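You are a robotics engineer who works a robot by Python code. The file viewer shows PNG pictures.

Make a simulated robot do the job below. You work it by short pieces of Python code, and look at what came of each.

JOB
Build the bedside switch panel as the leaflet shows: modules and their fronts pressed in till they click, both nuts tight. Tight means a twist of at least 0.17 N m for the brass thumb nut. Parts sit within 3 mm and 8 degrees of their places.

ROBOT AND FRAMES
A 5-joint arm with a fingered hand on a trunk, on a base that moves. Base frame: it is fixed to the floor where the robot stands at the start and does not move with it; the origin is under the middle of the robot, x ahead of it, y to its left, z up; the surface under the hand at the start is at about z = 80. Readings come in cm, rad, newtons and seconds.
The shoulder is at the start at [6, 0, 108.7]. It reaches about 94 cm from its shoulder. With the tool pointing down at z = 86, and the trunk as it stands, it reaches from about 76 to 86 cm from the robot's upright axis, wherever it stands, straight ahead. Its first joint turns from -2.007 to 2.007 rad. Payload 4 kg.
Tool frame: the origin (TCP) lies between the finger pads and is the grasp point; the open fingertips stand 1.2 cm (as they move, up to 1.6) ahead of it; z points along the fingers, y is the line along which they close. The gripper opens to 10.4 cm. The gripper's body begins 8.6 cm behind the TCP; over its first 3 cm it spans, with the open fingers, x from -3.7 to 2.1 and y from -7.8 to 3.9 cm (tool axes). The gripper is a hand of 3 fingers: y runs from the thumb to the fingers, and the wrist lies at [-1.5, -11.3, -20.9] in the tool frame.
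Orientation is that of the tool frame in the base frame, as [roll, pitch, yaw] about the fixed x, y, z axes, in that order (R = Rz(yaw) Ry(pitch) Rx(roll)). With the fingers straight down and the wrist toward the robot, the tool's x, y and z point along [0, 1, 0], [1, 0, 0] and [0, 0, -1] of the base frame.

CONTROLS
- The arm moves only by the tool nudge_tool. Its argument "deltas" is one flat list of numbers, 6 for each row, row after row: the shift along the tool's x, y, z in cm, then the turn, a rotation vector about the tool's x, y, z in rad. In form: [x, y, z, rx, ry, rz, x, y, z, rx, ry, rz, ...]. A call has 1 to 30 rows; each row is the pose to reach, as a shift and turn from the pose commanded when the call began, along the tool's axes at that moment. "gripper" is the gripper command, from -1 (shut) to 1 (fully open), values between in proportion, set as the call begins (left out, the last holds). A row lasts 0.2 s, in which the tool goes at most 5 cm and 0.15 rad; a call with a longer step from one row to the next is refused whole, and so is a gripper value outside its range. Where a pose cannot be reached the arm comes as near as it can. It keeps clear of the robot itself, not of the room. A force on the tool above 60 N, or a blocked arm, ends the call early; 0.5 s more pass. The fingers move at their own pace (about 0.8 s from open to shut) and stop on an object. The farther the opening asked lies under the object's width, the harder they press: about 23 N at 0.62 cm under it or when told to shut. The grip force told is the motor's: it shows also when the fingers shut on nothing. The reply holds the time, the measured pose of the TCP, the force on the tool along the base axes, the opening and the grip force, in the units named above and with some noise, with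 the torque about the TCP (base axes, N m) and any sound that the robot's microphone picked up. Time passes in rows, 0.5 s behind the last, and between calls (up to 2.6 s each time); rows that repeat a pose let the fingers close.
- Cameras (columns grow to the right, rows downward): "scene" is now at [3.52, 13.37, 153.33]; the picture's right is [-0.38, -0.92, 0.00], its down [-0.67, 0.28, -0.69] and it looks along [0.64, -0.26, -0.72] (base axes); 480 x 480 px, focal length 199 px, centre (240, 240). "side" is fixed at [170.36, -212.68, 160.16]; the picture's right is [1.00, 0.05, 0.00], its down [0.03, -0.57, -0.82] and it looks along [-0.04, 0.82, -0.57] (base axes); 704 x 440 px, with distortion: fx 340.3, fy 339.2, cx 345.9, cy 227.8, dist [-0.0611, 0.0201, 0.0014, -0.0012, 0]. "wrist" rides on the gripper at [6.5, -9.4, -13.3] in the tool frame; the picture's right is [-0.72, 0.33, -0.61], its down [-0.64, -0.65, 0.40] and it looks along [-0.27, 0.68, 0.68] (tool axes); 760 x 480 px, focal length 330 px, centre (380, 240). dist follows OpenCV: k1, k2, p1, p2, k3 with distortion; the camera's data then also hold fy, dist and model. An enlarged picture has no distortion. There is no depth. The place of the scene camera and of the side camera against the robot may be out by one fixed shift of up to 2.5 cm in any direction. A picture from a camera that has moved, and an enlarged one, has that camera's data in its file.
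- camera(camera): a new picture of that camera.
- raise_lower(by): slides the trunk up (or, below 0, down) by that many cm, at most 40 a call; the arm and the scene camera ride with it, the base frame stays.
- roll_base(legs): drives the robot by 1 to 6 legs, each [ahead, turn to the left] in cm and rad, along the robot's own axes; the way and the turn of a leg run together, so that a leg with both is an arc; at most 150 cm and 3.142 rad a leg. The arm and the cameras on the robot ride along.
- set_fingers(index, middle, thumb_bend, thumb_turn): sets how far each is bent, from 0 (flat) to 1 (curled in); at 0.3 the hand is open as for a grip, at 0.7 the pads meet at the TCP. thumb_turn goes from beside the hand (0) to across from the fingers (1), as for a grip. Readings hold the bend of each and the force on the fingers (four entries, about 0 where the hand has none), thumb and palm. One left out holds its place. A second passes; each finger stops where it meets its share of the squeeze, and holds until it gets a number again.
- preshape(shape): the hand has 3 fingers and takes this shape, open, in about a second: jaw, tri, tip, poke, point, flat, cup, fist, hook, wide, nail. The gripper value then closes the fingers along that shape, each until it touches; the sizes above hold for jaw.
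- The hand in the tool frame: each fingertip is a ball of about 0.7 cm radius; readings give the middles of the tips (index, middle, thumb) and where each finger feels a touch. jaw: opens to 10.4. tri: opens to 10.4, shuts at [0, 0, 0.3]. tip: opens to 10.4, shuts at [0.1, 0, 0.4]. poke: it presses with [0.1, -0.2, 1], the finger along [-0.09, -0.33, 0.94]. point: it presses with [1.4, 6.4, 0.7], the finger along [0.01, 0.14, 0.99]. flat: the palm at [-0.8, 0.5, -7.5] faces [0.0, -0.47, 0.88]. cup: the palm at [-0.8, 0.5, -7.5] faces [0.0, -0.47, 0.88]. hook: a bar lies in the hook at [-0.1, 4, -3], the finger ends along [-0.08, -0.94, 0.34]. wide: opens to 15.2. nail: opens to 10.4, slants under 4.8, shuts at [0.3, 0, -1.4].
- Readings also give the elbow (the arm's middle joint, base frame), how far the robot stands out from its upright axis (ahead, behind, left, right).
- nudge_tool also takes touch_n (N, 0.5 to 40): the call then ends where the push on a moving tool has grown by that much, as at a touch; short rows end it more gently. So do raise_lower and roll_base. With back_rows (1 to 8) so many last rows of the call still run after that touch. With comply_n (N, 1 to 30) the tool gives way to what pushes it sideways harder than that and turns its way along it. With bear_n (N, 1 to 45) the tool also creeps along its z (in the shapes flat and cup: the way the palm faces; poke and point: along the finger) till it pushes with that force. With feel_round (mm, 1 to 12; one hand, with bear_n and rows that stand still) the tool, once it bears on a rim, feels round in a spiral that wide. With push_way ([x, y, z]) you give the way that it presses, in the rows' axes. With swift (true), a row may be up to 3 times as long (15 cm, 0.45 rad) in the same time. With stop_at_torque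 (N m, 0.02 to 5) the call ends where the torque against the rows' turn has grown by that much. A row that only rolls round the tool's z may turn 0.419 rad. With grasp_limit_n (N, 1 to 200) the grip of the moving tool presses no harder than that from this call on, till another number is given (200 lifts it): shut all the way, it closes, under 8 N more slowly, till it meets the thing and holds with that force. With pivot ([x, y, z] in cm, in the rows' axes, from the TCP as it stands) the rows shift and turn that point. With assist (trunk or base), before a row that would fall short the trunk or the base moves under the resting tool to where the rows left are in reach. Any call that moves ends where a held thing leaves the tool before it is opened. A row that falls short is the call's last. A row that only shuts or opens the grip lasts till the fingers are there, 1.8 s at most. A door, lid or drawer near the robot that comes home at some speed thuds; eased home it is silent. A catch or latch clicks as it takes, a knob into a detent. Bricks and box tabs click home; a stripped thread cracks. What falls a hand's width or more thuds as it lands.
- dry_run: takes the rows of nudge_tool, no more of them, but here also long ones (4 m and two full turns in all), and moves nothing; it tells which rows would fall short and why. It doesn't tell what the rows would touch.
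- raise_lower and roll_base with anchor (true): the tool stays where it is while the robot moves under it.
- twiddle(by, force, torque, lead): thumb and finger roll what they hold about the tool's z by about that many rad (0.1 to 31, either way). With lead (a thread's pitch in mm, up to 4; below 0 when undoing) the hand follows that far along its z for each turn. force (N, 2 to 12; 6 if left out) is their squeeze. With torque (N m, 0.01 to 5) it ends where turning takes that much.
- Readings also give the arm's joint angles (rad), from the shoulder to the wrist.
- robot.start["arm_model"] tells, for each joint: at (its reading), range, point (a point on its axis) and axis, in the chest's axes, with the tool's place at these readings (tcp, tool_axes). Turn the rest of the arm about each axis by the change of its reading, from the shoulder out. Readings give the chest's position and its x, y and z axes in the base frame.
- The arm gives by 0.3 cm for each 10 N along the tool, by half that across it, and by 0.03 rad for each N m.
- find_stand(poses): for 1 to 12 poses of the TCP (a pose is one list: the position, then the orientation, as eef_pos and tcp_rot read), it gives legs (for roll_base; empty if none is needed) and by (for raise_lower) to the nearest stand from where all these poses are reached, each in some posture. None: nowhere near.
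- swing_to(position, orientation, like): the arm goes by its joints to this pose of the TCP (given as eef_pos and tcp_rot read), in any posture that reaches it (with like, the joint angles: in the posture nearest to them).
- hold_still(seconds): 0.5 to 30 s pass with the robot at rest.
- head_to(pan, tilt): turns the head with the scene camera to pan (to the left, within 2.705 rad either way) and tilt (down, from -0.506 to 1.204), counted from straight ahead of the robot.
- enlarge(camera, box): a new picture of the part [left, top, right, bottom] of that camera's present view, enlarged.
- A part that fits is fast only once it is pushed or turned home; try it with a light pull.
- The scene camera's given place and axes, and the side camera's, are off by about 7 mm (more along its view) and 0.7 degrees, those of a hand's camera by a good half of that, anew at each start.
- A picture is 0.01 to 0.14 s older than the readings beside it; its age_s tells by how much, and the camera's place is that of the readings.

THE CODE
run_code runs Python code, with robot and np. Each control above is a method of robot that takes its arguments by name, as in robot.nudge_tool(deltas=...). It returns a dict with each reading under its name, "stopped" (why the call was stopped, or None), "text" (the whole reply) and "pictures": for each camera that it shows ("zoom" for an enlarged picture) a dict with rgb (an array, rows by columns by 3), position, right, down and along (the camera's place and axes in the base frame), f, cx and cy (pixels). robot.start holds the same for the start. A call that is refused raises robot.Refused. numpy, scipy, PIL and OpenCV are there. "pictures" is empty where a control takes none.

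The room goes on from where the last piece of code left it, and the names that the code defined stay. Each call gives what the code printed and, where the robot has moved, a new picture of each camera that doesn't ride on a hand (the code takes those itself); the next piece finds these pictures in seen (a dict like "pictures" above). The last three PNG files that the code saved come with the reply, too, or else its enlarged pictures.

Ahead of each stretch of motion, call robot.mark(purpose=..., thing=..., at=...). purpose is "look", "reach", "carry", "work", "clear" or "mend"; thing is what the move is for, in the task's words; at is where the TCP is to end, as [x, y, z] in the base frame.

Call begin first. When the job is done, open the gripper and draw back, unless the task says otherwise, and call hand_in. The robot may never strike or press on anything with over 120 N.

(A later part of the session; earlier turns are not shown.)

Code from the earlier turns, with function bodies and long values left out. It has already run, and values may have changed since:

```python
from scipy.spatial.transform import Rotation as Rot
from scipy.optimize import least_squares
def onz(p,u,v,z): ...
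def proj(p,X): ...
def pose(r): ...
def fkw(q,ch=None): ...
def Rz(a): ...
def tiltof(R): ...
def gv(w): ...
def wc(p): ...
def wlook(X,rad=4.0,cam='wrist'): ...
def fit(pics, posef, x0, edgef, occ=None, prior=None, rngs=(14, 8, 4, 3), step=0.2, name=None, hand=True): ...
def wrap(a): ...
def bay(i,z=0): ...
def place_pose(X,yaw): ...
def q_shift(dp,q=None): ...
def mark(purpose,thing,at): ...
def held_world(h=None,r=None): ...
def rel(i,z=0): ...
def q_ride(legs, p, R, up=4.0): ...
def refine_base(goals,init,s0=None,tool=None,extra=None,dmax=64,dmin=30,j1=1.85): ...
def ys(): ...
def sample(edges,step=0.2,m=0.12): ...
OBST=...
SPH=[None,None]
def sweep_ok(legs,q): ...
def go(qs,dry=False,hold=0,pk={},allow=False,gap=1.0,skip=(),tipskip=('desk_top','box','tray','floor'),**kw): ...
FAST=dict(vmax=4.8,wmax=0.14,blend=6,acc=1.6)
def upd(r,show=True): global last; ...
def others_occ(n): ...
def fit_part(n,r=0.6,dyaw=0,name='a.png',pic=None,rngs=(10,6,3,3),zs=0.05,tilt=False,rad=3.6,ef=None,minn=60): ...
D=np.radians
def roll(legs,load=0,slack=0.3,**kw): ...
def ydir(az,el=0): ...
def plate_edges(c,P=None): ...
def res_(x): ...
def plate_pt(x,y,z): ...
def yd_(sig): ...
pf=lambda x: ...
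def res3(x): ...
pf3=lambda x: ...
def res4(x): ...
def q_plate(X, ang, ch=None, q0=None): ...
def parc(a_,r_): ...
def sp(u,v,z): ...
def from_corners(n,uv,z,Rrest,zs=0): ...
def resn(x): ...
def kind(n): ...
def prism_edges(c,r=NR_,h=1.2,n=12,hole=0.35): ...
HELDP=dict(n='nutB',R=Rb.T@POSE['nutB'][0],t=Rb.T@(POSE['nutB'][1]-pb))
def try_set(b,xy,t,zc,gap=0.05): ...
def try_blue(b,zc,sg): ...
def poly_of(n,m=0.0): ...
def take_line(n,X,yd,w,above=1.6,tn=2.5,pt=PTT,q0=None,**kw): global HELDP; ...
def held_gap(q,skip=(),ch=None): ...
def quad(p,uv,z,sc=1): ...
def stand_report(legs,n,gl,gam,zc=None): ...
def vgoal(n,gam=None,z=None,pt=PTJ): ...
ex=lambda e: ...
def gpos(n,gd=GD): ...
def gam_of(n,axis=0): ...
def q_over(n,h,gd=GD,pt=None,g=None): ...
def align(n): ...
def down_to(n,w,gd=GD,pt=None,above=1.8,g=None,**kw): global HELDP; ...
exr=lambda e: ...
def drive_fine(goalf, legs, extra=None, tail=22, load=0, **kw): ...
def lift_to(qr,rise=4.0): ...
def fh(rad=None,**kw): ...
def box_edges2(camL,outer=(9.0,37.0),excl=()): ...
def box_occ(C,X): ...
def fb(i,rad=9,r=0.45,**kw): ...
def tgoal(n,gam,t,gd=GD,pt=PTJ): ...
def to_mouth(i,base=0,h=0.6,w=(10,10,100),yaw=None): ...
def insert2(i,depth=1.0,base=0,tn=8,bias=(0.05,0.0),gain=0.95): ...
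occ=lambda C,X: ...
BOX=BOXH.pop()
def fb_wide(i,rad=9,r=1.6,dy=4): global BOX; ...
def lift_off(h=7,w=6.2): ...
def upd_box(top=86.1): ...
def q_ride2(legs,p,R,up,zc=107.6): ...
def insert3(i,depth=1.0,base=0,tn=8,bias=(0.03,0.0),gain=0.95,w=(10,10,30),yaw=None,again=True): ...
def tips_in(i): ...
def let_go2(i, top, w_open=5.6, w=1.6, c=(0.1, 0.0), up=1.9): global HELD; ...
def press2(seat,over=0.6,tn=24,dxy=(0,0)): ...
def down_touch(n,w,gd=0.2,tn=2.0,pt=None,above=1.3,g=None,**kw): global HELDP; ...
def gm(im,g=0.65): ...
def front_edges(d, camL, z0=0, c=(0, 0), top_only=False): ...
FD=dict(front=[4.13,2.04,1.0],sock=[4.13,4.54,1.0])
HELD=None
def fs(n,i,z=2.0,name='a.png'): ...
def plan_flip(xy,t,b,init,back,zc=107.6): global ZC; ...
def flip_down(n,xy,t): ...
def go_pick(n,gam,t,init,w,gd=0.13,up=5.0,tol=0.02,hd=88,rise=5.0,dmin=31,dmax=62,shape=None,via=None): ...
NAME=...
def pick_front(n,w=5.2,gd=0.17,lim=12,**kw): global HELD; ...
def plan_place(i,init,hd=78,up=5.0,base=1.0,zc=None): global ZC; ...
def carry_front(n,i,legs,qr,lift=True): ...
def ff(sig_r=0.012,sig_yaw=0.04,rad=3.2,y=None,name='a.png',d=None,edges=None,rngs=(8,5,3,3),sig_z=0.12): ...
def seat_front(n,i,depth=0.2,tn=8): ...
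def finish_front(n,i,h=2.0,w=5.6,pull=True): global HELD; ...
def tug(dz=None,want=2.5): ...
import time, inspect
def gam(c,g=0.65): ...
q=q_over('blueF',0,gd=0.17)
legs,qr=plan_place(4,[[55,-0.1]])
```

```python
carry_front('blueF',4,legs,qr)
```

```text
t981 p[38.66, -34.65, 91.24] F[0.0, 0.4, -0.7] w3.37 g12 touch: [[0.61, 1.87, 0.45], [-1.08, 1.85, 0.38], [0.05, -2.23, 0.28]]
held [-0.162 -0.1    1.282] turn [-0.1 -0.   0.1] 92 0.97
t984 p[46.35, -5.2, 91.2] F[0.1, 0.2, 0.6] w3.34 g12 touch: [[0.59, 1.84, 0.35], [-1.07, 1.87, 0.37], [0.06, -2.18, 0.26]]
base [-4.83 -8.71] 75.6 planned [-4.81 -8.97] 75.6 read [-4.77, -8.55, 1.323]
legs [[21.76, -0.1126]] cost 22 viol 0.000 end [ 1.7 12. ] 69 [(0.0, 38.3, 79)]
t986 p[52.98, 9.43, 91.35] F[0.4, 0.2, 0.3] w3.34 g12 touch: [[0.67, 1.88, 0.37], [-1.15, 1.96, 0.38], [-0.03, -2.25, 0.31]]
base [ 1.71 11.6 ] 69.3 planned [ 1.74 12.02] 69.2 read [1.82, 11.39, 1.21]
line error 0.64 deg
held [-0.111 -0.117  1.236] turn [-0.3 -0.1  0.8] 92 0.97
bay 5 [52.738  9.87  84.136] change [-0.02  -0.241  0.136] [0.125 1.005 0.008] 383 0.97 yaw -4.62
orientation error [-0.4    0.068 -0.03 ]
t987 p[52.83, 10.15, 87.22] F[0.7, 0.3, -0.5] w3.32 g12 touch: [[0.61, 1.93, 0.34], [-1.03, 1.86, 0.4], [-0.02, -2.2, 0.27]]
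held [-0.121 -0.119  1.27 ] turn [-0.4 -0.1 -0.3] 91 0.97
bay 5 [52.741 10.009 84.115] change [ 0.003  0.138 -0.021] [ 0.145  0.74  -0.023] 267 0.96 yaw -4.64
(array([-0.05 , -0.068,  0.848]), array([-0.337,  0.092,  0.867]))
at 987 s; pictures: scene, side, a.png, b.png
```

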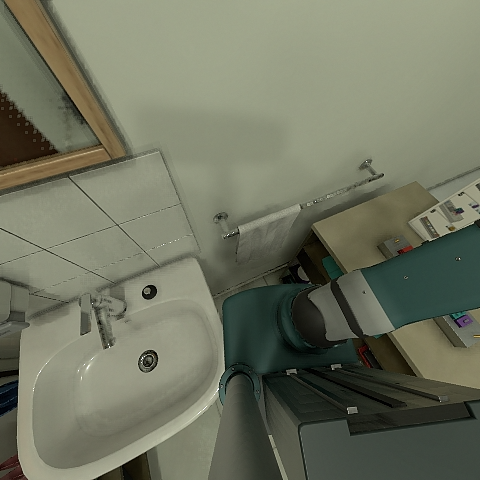

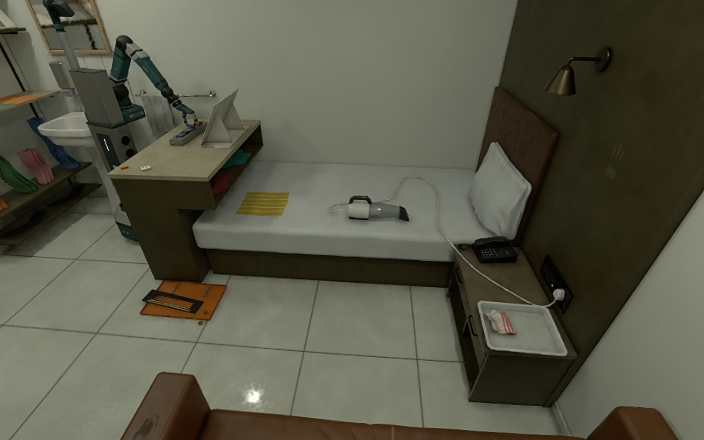

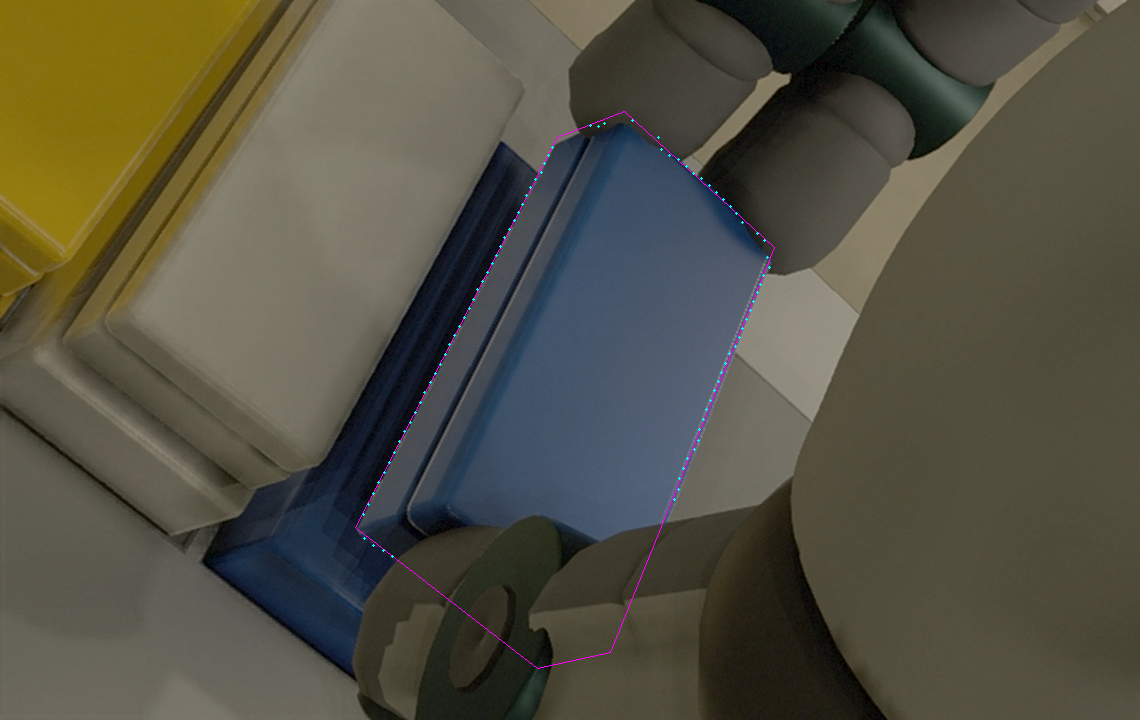

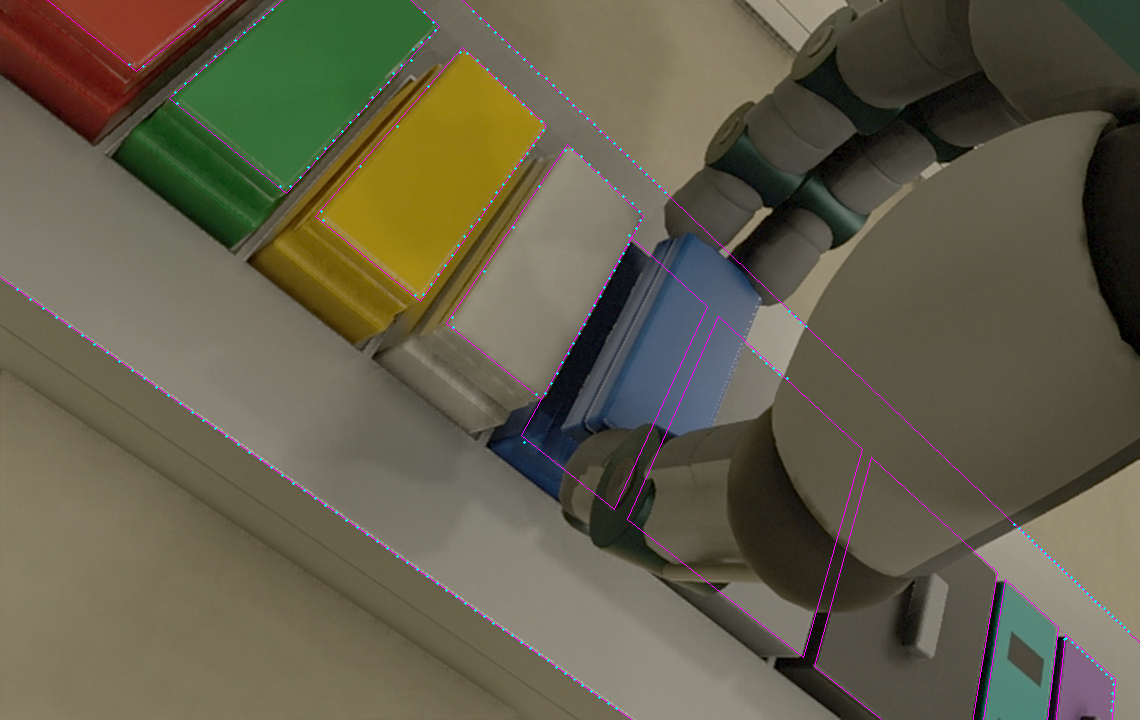

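```python
dep,ok=seat_front('blueF',4)
if ok: finish_front('blueF',4)
else: ff(); fb(4,rad=7); print(rel(4,1.0))
```

```text
left [ 0.3 -0.   0. ]
t989 p[52.95, 10.21, 86.19] F[0.2, 0.1, 2.0] w3.40 g12 touch: [[0.59, 1.85, 0.46], [-1.05, 1.93, 0.39], [-0.02, -2.18, 0.34]] heard: snap
   in by 0.18
snap [7.2, 5.1, 0.0, 0.1, 12.1, 0.0]
t989 p[52.97, 10.14, 86.32] F[0.16, -0.96, -3.22] w3.37 g12 touch: [[0.6, 1.82, 0.43], [-1.01, 1.91, 0.42], [0.01, -2.18, 0.3]]
t990 p[52.97, 10.15, 86.59] F[-0.1, -0.24, -1.3] w5.71 g0
t992 p[52.96, 10.2, 92.68] F[0.5, 0.1, -0.4] w5.76 g0
bay 5 [52.817  9.987 84.265] change [ 0.076 -0.021  0.149] [0.051 1.205 0.009] 402 0.96 yaw -4.63
at 992 s; pictures: scene, side, b.png
```

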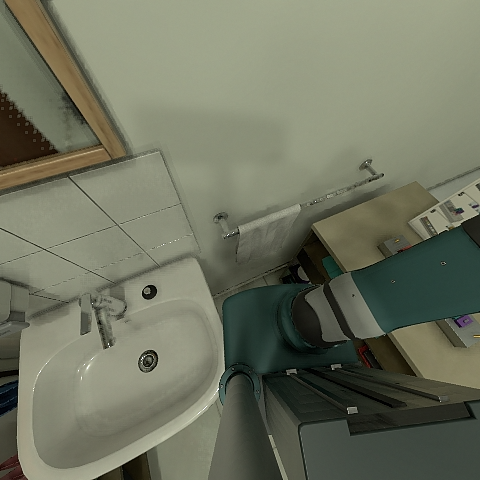

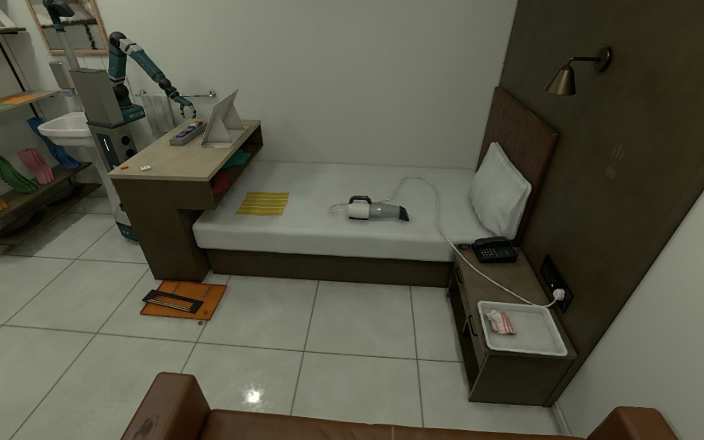

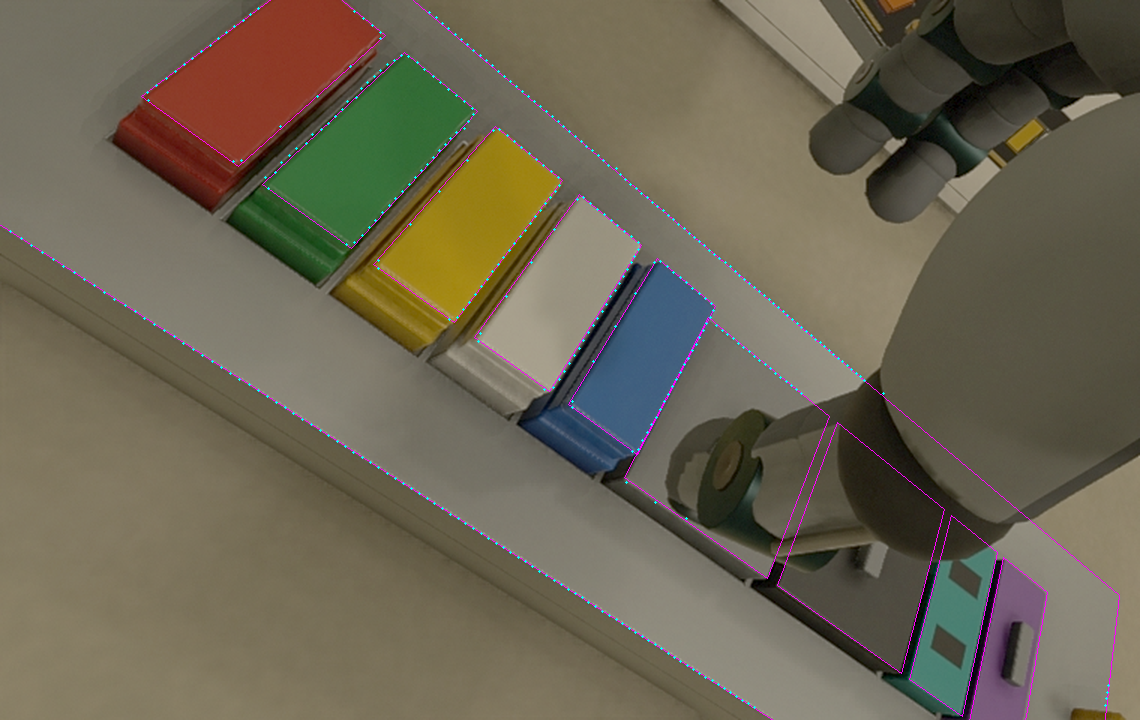

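```python
def go_pick(n,gm_,t,init,w,gd=0.13,up=5.0,tol=0.02,hd=88,rise=5.0,dmin=31,dmax=62,shape=None,via=None,dry=False):
    g=tgoal(n,gm_,t,gd=gd); SPH[1]=None
    legs=refine_base([(*g,tol)],init,extra=lambda e:8*abs(wrap(e[2]-D(hd))),dmin=dmin,dmax=dmax); assert legs
    qr=q_ride(legs,*g,up=up); print(qr.round(2),fkw(qr)[0].round(1)); assert sweep_ok(legs,qr)
    W=([q_shift([0,0,rise])] if rise else [])+(via or [])+[qr]
    if dry: return go(W,pk=dict(FAST,vend=0.8,blend=4),tipskip=(),dry=True)
    mark('reach',NAME[n],g[0])
    r=go(W,pk=dict(FAST,vend=0.8,blend=4),gripper=gv(w),tipskip=()); assert np.linalg.norm(pose(r)[0]-fkw(qr)[0])<1.5
    if shape: upd(robot.preshape(shape=shape))
    roll(legs)
print(OBST['leaf1'],OBST['leaf2'],OBST['leaf3'],FD)
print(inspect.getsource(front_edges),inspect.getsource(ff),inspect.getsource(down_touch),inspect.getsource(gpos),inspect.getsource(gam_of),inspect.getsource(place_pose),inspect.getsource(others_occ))
go_pick('socketF',-42.1,5,[[-22,-0.07]],5.6,up=7,hd=66,rise=0,dry=True)
```

```text
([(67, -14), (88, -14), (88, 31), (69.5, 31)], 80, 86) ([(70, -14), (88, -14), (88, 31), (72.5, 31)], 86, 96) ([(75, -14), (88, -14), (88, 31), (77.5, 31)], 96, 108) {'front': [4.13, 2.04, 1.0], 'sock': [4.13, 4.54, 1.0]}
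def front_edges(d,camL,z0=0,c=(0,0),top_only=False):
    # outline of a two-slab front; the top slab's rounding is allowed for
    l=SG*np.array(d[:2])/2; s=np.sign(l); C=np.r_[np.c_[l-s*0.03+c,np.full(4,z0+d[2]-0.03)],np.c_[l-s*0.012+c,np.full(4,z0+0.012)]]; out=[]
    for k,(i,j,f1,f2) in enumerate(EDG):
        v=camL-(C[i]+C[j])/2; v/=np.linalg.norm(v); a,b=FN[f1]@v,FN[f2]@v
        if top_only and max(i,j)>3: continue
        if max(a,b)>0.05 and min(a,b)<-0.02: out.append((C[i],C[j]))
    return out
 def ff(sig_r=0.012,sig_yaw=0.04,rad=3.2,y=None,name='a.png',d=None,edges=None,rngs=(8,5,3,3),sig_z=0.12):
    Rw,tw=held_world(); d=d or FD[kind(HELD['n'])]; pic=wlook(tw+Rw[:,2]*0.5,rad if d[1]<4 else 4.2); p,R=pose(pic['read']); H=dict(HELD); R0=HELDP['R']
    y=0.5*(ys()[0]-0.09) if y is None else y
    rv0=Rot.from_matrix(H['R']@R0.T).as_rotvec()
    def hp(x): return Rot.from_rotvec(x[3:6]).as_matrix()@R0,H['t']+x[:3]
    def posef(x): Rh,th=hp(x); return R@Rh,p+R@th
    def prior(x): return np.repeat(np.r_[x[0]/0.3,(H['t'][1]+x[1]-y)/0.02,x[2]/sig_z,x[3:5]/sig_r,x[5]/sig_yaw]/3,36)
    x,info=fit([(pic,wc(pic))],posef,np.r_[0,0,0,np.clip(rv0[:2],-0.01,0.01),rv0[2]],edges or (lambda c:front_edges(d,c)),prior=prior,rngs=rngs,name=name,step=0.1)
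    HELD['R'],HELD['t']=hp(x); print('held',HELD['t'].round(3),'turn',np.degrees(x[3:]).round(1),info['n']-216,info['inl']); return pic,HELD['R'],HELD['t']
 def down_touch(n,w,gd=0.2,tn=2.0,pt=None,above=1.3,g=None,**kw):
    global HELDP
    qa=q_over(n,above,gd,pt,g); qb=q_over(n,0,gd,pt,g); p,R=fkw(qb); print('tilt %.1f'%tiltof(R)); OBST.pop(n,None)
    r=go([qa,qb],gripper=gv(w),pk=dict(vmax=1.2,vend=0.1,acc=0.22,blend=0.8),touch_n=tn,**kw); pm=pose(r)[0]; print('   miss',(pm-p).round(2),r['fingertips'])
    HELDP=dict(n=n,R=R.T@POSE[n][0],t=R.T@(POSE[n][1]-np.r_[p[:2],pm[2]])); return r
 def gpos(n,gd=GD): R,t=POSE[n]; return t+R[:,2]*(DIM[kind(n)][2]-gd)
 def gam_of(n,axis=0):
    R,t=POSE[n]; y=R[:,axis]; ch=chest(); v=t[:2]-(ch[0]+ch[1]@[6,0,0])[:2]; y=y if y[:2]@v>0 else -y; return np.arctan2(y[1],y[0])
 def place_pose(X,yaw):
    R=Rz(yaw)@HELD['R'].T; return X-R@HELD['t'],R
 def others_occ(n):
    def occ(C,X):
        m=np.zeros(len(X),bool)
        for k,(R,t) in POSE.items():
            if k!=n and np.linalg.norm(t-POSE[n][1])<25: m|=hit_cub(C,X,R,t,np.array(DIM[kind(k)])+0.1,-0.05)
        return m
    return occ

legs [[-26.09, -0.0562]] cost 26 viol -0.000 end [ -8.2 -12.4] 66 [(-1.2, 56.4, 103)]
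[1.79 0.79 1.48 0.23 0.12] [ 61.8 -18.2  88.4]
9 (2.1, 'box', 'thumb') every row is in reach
at 992 s; pictures: scene, side
```

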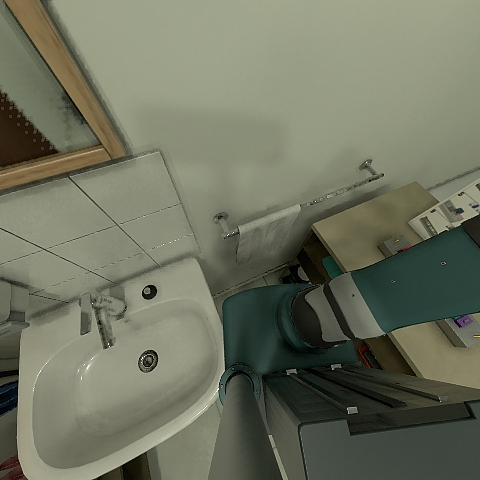

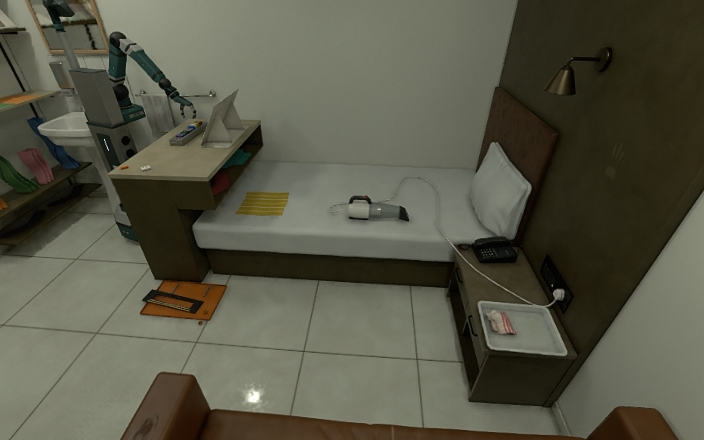

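```python
go_pick('socketF',-42.1,5,[[-22,-0.07]],5.6,up=7,hd=66,rise=0)
OBST.pop('staged')
r=go([q_over('socketF',4.0,gd=0.13)],gripper=gv(5.6))
p=fit_part('socketF',r=1.0,dyaw=6,rad=3.8)
```

```text
legs [[-26.09, -0.0562]] cost 26 viol -0.000 end [ -8.2 -12.4] 66 [(-1.2, 56.4, 103)]
[1.79 0.79 1.48 0.23 0.12] [ 61.8 -18.2  88.4]
t994 p[61.75, -18.29, 88.1] F[-0.1, -0.2, 0.7] w5.76 g0
t996 p[50.11, -45.64, 88.13] F[0.2, 0.1, 0.5] w5.76 g0
base [ -8.1  -12.37] 66.1 planned [ -8.15 -12.39] 66.0 read [-7.8, -12.44, 1.152]
t998 p[50.17, -45.79, 85.27] F[-0.4, -0.6, 0.3] w5.76 g0
socketF centre [ 49.91  -45.989  80.497] moved [-0.05  -0.197 -0.123] turn [0.1] x axis az -42.1 157 0.82
at 998 s; pictures: scene, side, a.png
```

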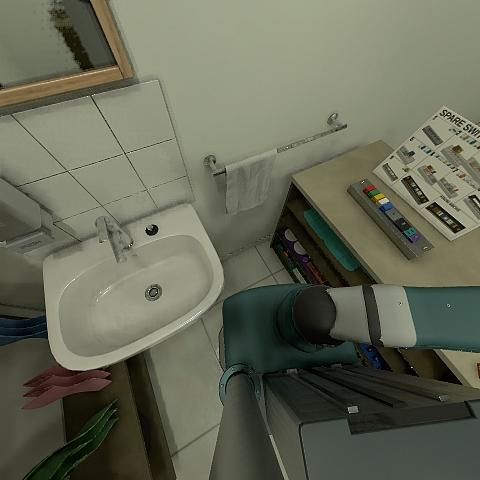

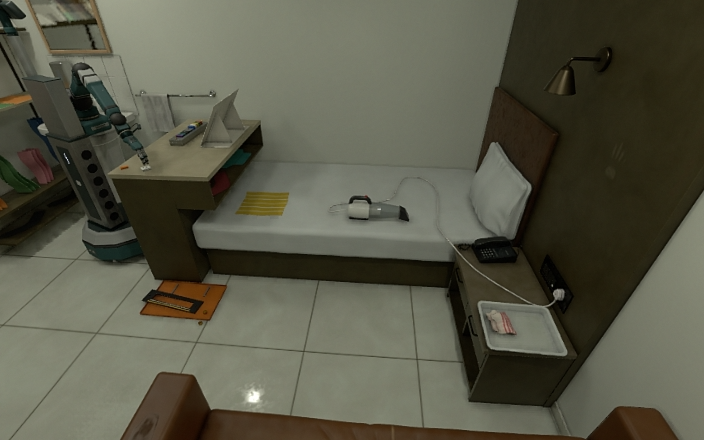

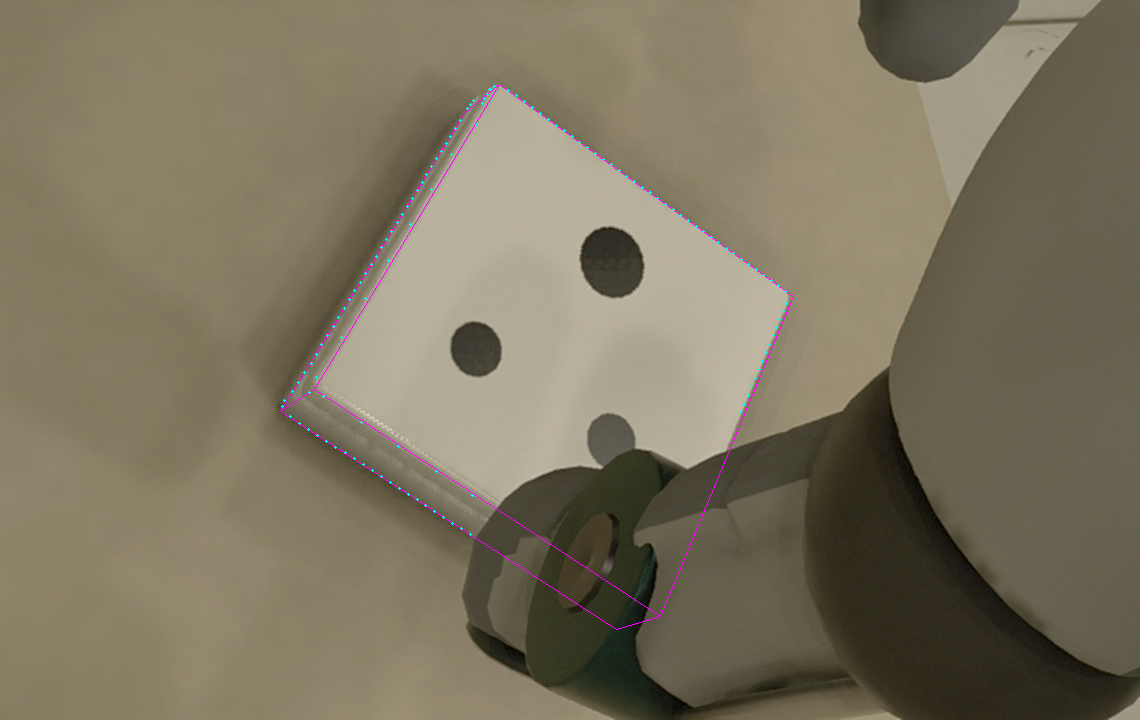

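```python
pick_front('socketF',w=5.2)
legs,qr=plan_place(6,[[12,0.05]],hd=70)
```

```text
tilt 4.1
t1000 p[50.06, -45.79, 81.25] F[0.6, 0.0, 1.5] w5.13 g0 touch: [None, [-1.5, 3.17, 1.18], None]
   miss [-0.02  0.09  0.05] [[0.58, 3.3, 0.43], [-1.14, 3.31, 0.32], [-0.04, -3.4, 0.27]]
t1002 p[50.02, -45.78, 81.21] F[0.56, -0.23, 2.02] w3.49 g12 touch: [[0.59, 1.84, 0.4], [-1.15, 1.98, 0.59], [0.02, -2.3, 0.39]]
   forces [7.4, 4.1, 0.0, 0.0, 10.6, 0.1] [[0.64, 2.3, 0.38], [-1.08, 2.33, 0.42], [-0.04, -2.77, 0.32]]
t1003 p[50.04, -45.75, 84.21] F[0.5, -0.8, 1.0] w3.40 g12 touch: [[0.62, 1.76, 0.4], [-1.06, 1.78, 0.48], [0.04, -2.24, 0.3]]
[8.2, 3.2, 0.0, 0.0, 11.3, 0.1]
held [-0.204 -0.143  1.213] turn [ 6.1 -1.2  0.7] 98 0.87
[-0.204 -0.143  1.213] [ 6.1 -1.2  0.7]
legs [[4.9, 0.0553]] cost 5 viol -0.000 end [-6.2 -7.9] 69 [(0.0, 42.5, 68)]
[ 1.18  0.44  2.04 -0.1   0.13] True
at 1003 s; pictures: scene, side, a.png
```

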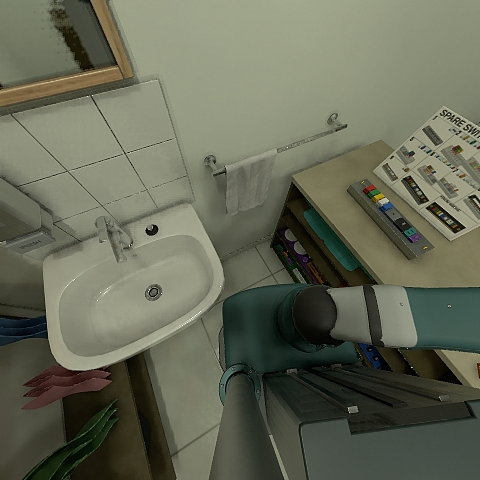

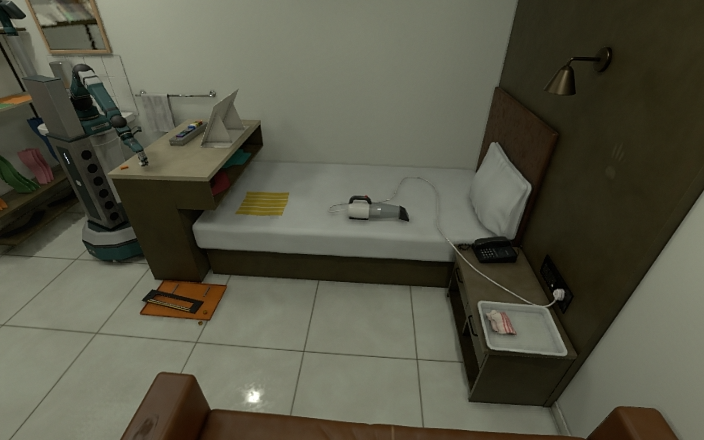

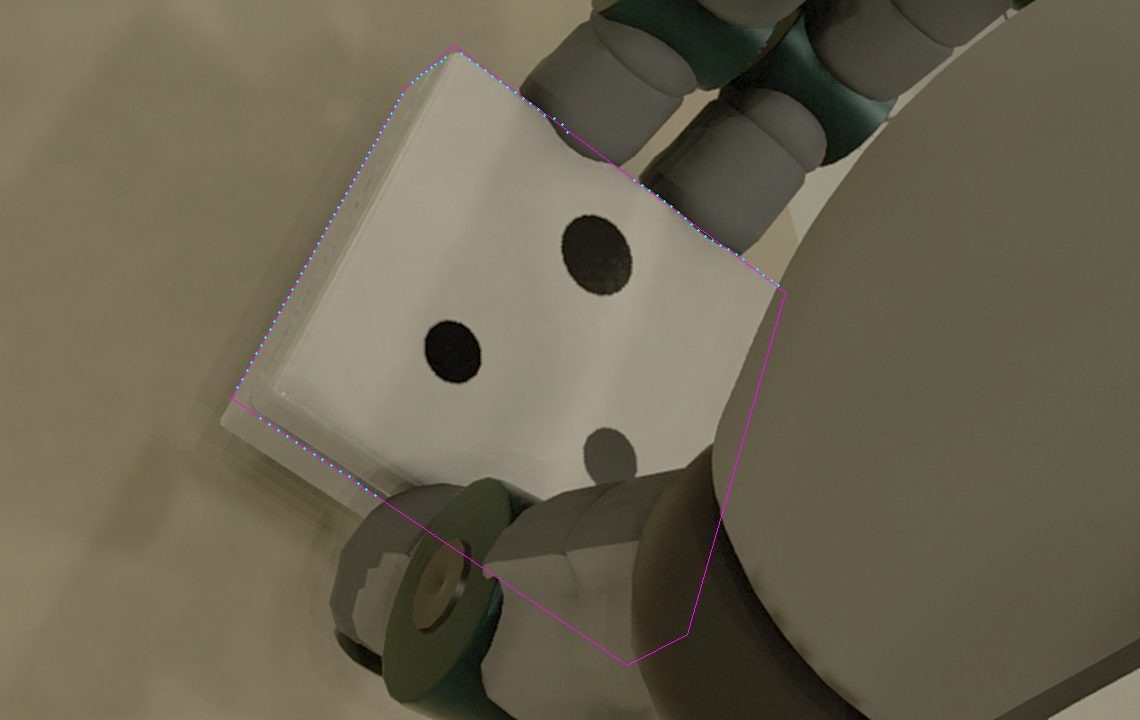

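```python
Rs=Rz(D(-42.1)); ts=np.array([49.91,-45.989,79.997])
H3=[Rs.T@(onz(p,u/1.5,v/1.5,80.997)-ts) for u,v in((612,262),(476,349),(611,438))]; print(np.array(H3).round(3))
print([np.linalg.norm(onz(p,u/1.5,v/1.5,80.997)-onz(p,u2/1.5,v2/1.5,80.997))/2 for u,v,u2,v2 in((580,262,644,262),(451,349,502,349),(587,438,635,438))])
def circ(c,r,n=16):
    a=np.linspace(0,2*np.pi,n+1); P=np.array(c)+np.c_[r*np.cos(a),r*np.sin(a),0*a]; return [(P[i],P[i+1]) for i in range(n)]
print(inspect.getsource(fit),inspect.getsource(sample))
```

```text
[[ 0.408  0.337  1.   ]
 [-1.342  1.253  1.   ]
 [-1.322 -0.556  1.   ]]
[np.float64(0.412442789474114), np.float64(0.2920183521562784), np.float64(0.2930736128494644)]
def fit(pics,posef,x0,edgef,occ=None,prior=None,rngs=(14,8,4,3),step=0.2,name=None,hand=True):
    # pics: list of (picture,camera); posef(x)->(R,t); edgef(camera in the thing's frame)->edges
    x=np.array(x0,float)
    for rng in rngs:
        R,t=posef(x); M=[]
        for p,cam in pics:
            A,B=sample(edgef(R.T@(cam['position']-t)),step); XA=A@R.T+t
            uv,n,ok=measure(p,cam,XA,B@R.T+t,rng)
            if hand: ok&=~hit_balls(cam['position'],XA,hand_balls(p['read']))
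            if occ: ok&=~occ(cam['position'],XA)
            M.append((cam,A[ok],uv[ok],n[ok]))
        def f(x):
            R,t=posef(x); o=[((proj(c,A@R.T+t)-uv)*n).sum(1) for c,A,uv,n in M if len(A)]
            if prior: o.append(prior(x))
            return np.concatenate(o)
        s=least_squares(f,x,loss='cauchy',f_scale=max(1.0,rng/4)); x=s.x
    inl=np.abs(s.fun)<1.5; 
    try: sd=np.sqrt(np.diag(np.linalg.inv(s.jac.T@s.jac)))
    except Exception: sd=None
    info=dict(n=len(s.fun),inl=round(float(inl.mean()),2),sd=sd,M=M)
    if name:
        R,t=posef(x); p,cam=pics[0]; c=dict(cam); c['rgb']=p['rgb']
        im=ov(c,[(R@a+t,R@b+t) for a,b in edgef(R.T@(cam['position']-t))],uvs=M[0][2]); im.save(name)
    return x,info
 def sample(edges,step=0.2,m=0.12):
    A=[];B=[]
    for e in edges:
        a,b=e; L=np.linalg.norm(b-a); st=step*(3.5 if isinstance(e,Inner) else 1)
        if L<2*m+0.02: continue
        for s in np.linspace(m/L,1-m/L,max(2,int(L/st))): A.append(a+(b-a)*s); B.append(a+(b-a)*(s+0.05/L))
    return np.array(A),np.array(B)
at 1003 s; pictures: none, as the robot has not moved
```

```python
cw=wc(p)
H3=np.array([Rs.T@(onz(cw,u/1.5,v/1.5,80.997)-ts) for u,v in((612,262),(476,349),(611,438))]); print(H3.round(3))
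from scipy.ndimage import label, center_of_mass
def blob(pic,uv,rad=45,thr=0.75):
    g=pic['rgb'].astype(float).mean(2); u,v=int(uv[0]),int(uv[1]); a,b=max(0,u-rad),max(0,v-rad); w=g[b:v+rad,a:u+rad]; hi=np.percentile(w,80); lo=g[v-3:v+4,u-3:u+4].mean()
    L,n=label(w<(hi+lo)/2); k=L[v-b,u-a]; 
    if k==0: return None
    m=L==k; cy,cx=center_of_mass(m); return np.array([a+cx+.5,b+cy+.5]),m.sum()
def ffs(name='a.png',init=False):
    Rw,tw=held_world(); pic=wlook(tw+Rw[:,2]*0.5,4.2); cam=wc(pic); pp,R=pose(pic['read']); R0=HELDP['R']; H=dict(HELD)
    uv0=proj(cam,HS@(R@H['R']).T+pp+R@H['t']); B=[blob(pic,u) for u in uv0[:2]]; print([None if b is None else (b[0]-u).round(1) for b,u in zip(B,uv0)])
    y=0.5*(ys()[0]-0.09)
    def hp(x): return Rot.from_rotvec(x[3:6]).as_matrix()@R0,H['t']+x[:3]
    def posef(x): Rh,th=hp(x); return R@Rh,pp+R@th
    def prior(x):
        Rq,tq=posef(x); e=(proj(cam,HS[:2]@Rq.T+tq)-np.array([b[0] for b in B])).ravel()
        return np.r_[np.repeat(np.r_[x[0]/0.3,(H['t'][1]+x[1]-y)/0.03,x[2]/0.12,x[3:5]/0.015,x[5]/0.04]/3,36),np.repeat(e,8)]
    x0=least_squares(prior,np.zeros(6)).x
    x,info=fit([(pic,cam)],posef,x0,lambda c:front_edges(FD['sock'],c),prior=prior,rngs=(5,4,3,3),name=name,step=0.1)
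    HELD['R'],HELD['t']=hp(x); print('held',HELD['t'].round(3),'turn',np.degrees(x[3:]).round(1),info['n']-248,info['inl'],prior(x)[216::8].round(1)); return pic,HELD['R'],HELD['t']
HS=H3.copy()
HELD['R']=HELDP['R'].copy(); HELD['t']=np.array([HELDP['t'][0],-0.1,1.22]); print(HELDP['t'])
ffs();
```

```text
[[ 1.024  0.045  1.   ]
 [-0.746  0.967  1.   ]
 [-0.72  -0.864  1.   ]]
[-0.283 -0.05   1.236]
[array([-5.1,  5.8]), array([-4.8,  8.9])]
held [-0.317 -0.175  1.288] turn [-1.1 -0.5 -1.5] 83 0.92 [0.8 0.2 0.2 1.7]
at 1003 s; pictures: a.png
```

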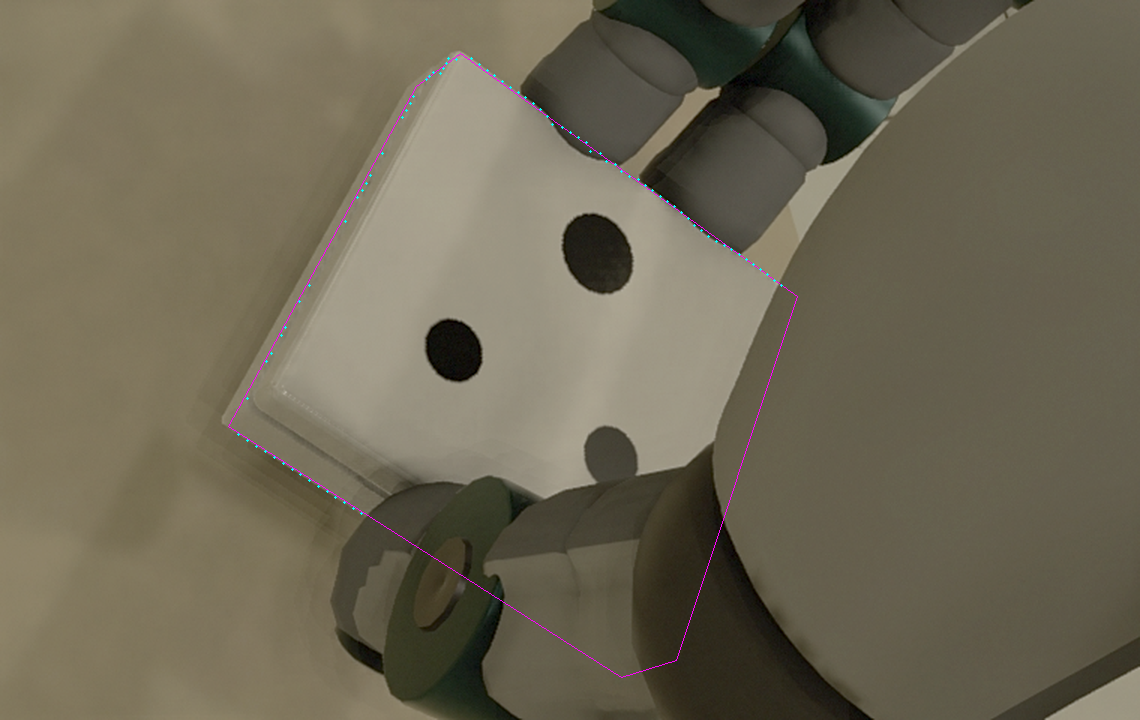

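```python
HS=np.array([[1.02,0,1.0],[-0.735,0.915,1.0],[-0.735,-0.915,1.0]])
ffs();
legs,qr=plan_place(6,[[12,0.05]],hd=70)
```

```text
[array([-3.1, -2.1]), array([-3.6, -3.1])]
held [-0.202 -0.225  1.235] turn [-0.9  0.3 -1.3] 109 0.99 [-0.7 -0.3 -0.7  0.1]
legs [[7.5, 0.0682]] cost 8 viol 0.000 end [-5.2 -5.5] 70 [(0.0, 44.3, 71)]
[1.23 0.44 1.97 0.1  0.11] True
at 1003 s; pictures: a.png
```

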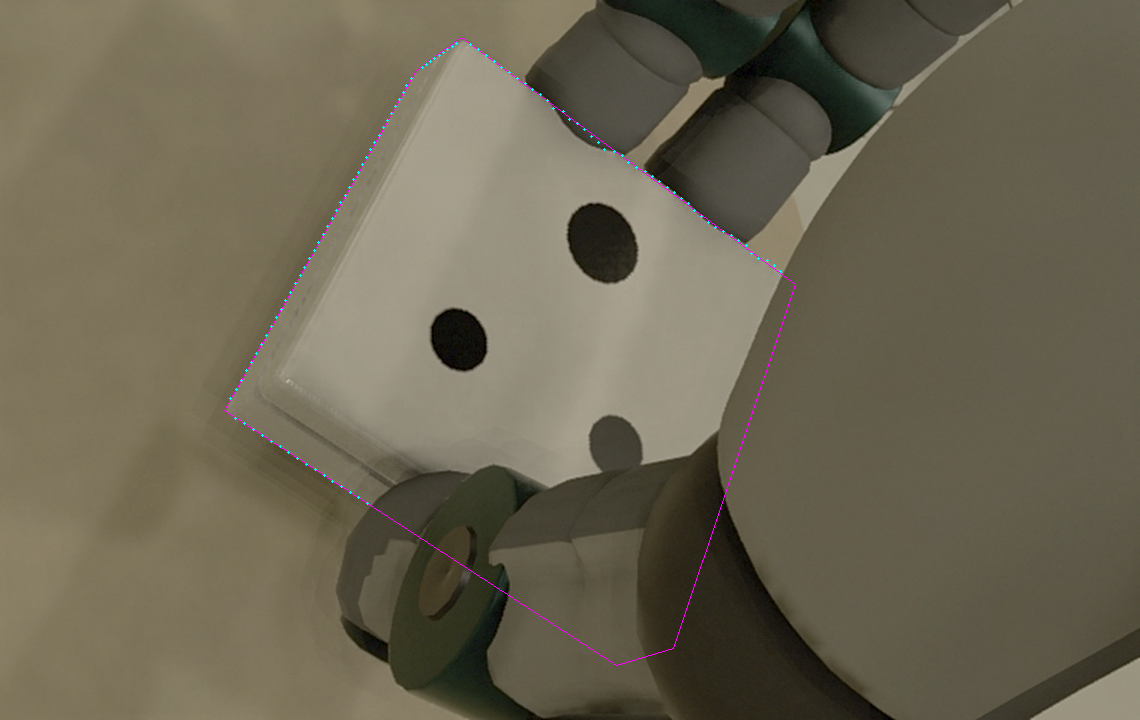

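```python
def carry_front(n,i,legs,qr,lift=True,f=None,rise=2.5,h=0.9):
    f=f or ff; mark('carry',NAME[n],bay(i,2.3))
    if lift:
        r=go([q_shift([0,0,rise]),qr],pk=dict(FAST,vend=0.8,blend=3),tipskip=('desk_top',)); assert r['width']>2 and np.linalg.norm(pose(r)[0]-fkw(qr)[0])<1.5
    f(); drive_fine(lambda:place_pose(bay(i,1.0),BOX[2]),legs)
    f(); fb(i,rad=9,r=0.8)
    r=to_mouth(i,base=1.0,h=h,w=(10,10,30))
    f(); fb(i,rad=7); print(rel(i,1.0))
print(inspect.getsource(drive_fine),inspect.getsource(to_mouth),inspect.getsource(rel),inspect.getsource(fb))
carry_front('socketF',6,legs,qr,f=ffs,rise=5)
```

```text
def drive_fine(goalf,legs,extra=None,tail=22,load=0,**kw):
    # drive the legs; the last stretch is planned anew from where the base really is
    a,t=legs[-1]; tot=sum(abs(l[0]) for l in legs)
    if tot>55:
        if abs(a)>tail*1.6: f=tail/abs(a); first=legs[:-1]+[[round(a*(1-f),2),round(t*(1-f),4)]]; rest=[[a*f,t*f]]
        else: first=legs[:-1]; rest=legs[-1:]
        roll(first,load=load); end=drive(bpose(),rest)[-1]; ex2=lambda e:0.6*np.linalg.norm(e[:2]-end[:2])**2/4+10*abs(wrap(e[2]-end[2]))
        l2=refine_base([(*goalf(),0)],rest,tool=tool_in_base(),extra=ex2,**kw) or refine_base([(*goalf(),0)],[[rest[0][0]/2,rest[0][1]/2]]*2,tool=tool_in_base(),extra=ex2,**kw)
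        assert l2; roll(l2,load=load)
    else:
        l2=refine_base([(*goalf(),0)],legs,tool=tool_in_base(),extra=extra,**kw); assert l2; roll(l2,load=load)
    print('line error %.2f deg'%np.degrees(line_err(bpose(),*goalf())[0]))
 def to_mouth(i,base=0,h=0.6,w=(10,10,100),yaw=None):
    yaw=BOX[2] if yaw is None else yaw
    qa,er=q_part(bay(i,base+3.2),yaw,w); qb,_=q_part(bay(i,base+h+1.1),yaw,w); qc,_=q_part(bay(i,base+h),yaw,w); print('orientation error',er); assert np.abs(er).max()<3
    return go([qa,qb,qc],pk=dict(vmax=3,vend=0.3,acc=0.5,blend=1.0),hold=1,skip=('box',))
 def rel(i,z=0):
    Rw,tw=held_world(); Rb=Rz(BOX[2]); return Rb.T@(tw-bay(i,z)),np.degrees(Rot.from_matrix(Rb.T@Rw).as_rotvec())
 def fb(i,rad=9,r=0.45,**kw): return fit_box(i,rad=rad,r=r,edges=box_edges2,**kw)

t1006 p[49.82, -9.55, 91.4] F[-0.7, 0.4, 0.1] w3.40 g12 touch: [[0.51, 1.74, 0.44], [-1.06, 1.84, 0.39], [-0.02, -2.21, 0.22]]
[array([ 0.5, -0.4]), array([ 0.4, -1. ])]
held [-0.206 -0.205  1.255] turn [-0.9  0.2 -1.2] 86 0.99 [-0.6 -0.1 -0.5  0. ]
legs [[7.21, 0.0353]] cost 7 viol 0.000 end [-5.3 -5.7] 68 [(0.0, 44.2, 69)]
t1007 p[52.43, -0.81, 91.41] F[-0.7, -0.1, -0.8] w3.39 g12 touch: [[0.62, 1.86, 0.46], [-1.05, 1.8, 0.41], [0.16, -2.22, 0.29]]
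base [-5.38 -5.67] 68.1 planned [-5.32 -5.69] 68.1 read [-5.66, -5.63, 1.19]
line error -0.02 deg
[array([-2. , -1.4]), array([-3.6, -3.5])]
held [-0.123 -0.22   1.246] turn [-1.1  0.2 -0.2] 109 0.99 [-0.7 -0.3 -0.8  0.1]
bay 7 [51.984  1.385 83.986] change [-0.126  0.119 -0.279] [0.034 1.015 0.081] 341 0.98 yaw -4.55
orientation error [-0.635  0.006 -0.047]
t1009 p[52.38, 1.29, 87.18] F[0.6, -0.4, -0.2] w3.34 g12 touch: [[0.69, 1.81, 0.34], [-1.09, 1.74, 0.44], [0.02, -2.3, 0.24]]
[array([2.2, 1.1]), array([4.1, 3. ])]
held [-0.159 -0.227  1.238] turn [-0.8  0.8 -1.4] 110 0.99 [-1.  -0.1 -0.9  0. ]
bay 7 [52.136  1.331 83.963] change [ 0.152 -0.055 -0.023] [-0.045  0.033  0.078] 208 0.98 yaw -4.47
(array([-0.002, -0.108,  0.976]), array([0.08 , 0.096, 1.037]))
at 1009 s; pictures: scene, side, a.png, b.png
```

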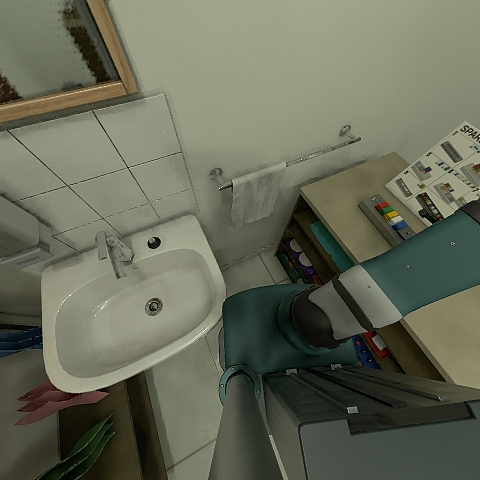

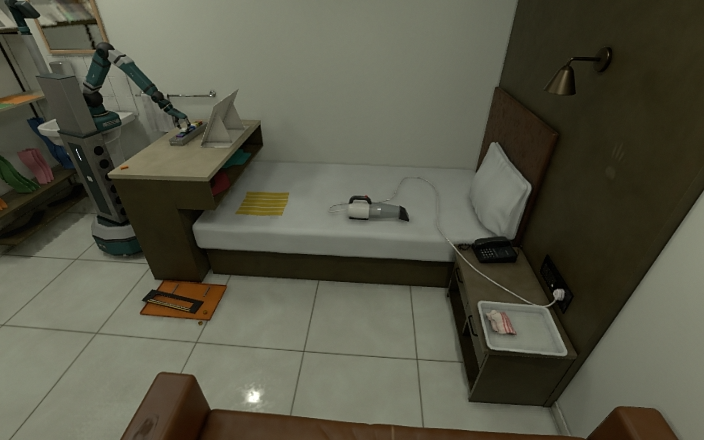

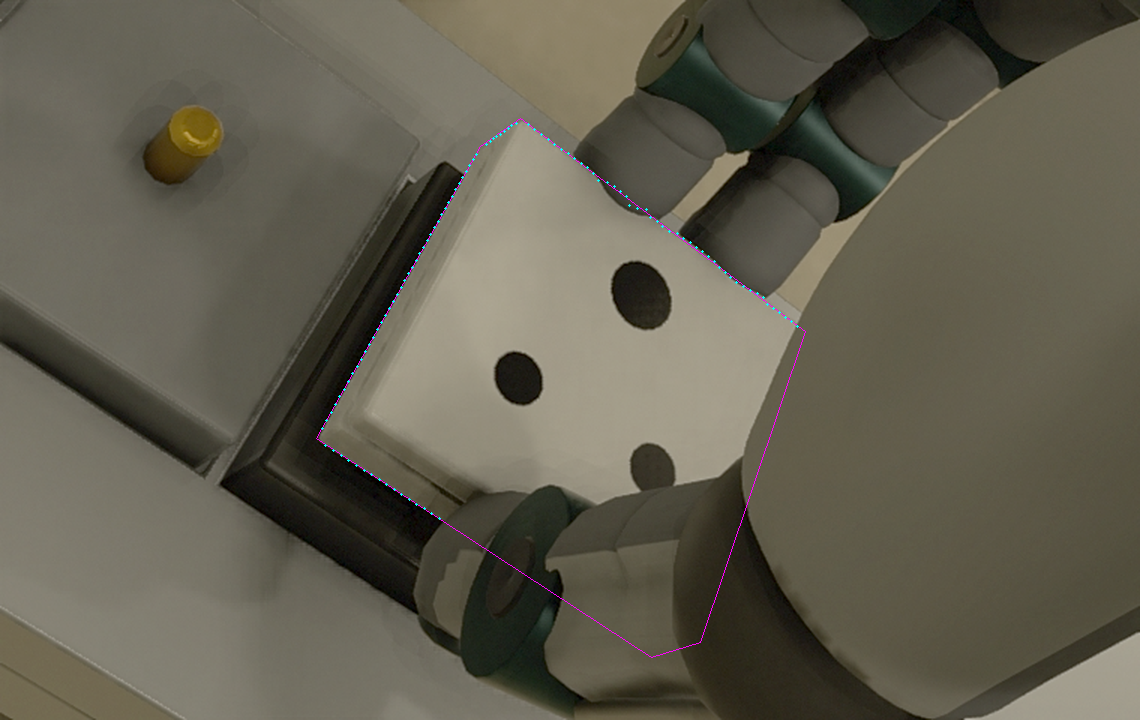

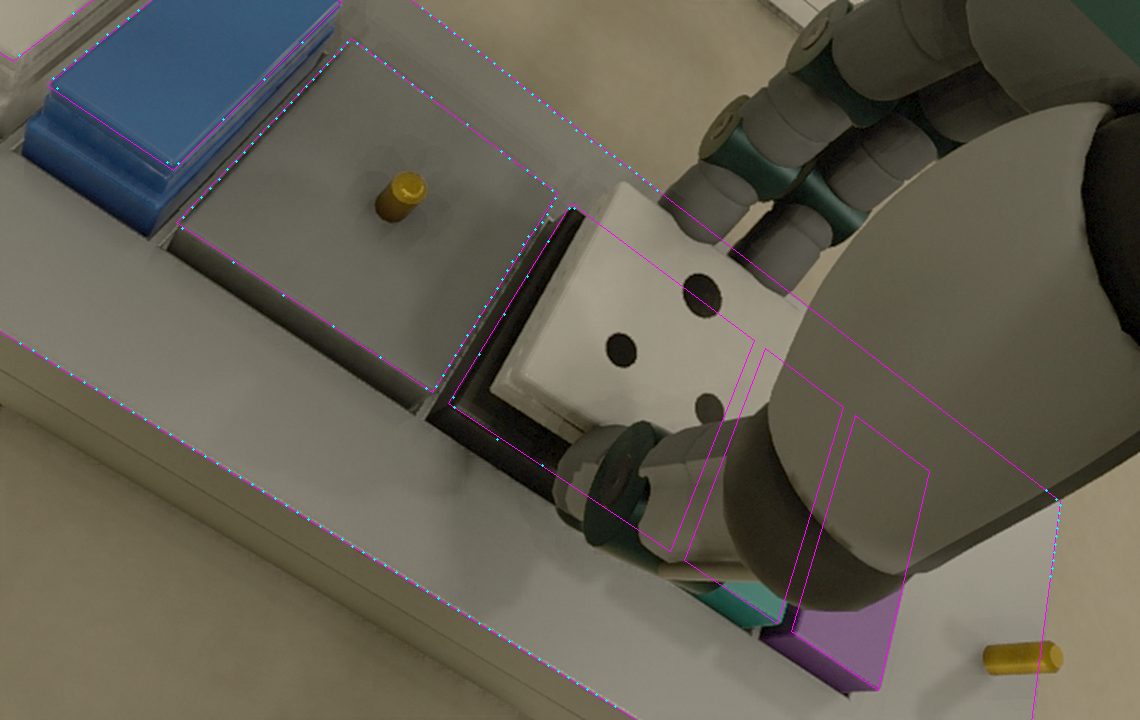

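```python
dep,ok=seat_front('socketF',6)
if ok: finish_front('socketF',6)
else: ffs(); fb(6,rad=7); print(rel(6,1.0))
```

```text
left [ 0.8 -0.   0.1]
t1010 p[52.35, 1.46, 86.37] F[0.3, -0.7, 3.7] w3.35 g12 touch: [[0.56, 1.75, 0.39], [-1.14, 1.85, 0.38], [0.0, -2.26, 0.3]] heard: snap
   in by -0.17
snap [9.4, 3.7, 0.0, 0.1, 12.0, 0.1]
t1011 p[52.31, 1.21, 86.24] F[0.91, -0.97, -2.14] w3.30 g12 touch: [[0.6, 1.82, 0.44], [-1.07, 1.81, 0.35], [-0.03, -2.34, 0.26]]
t1012 p[52.22, 1.36, 86.54] F[-0.02, -0.3, -1.06] w5.69 g0
t1014 p[52.22, 1.42, 92.28] F[0.2, 1.2, 1.0] w5.71 g0
bay 7 [51.979  1.263 83.915] change [-0.158 -0.067 -0.049] [ 0.035  1.208 -0.085] 369 0.96 yaw -4.56
at 1014 s; pictures: scene, side, b.png
```

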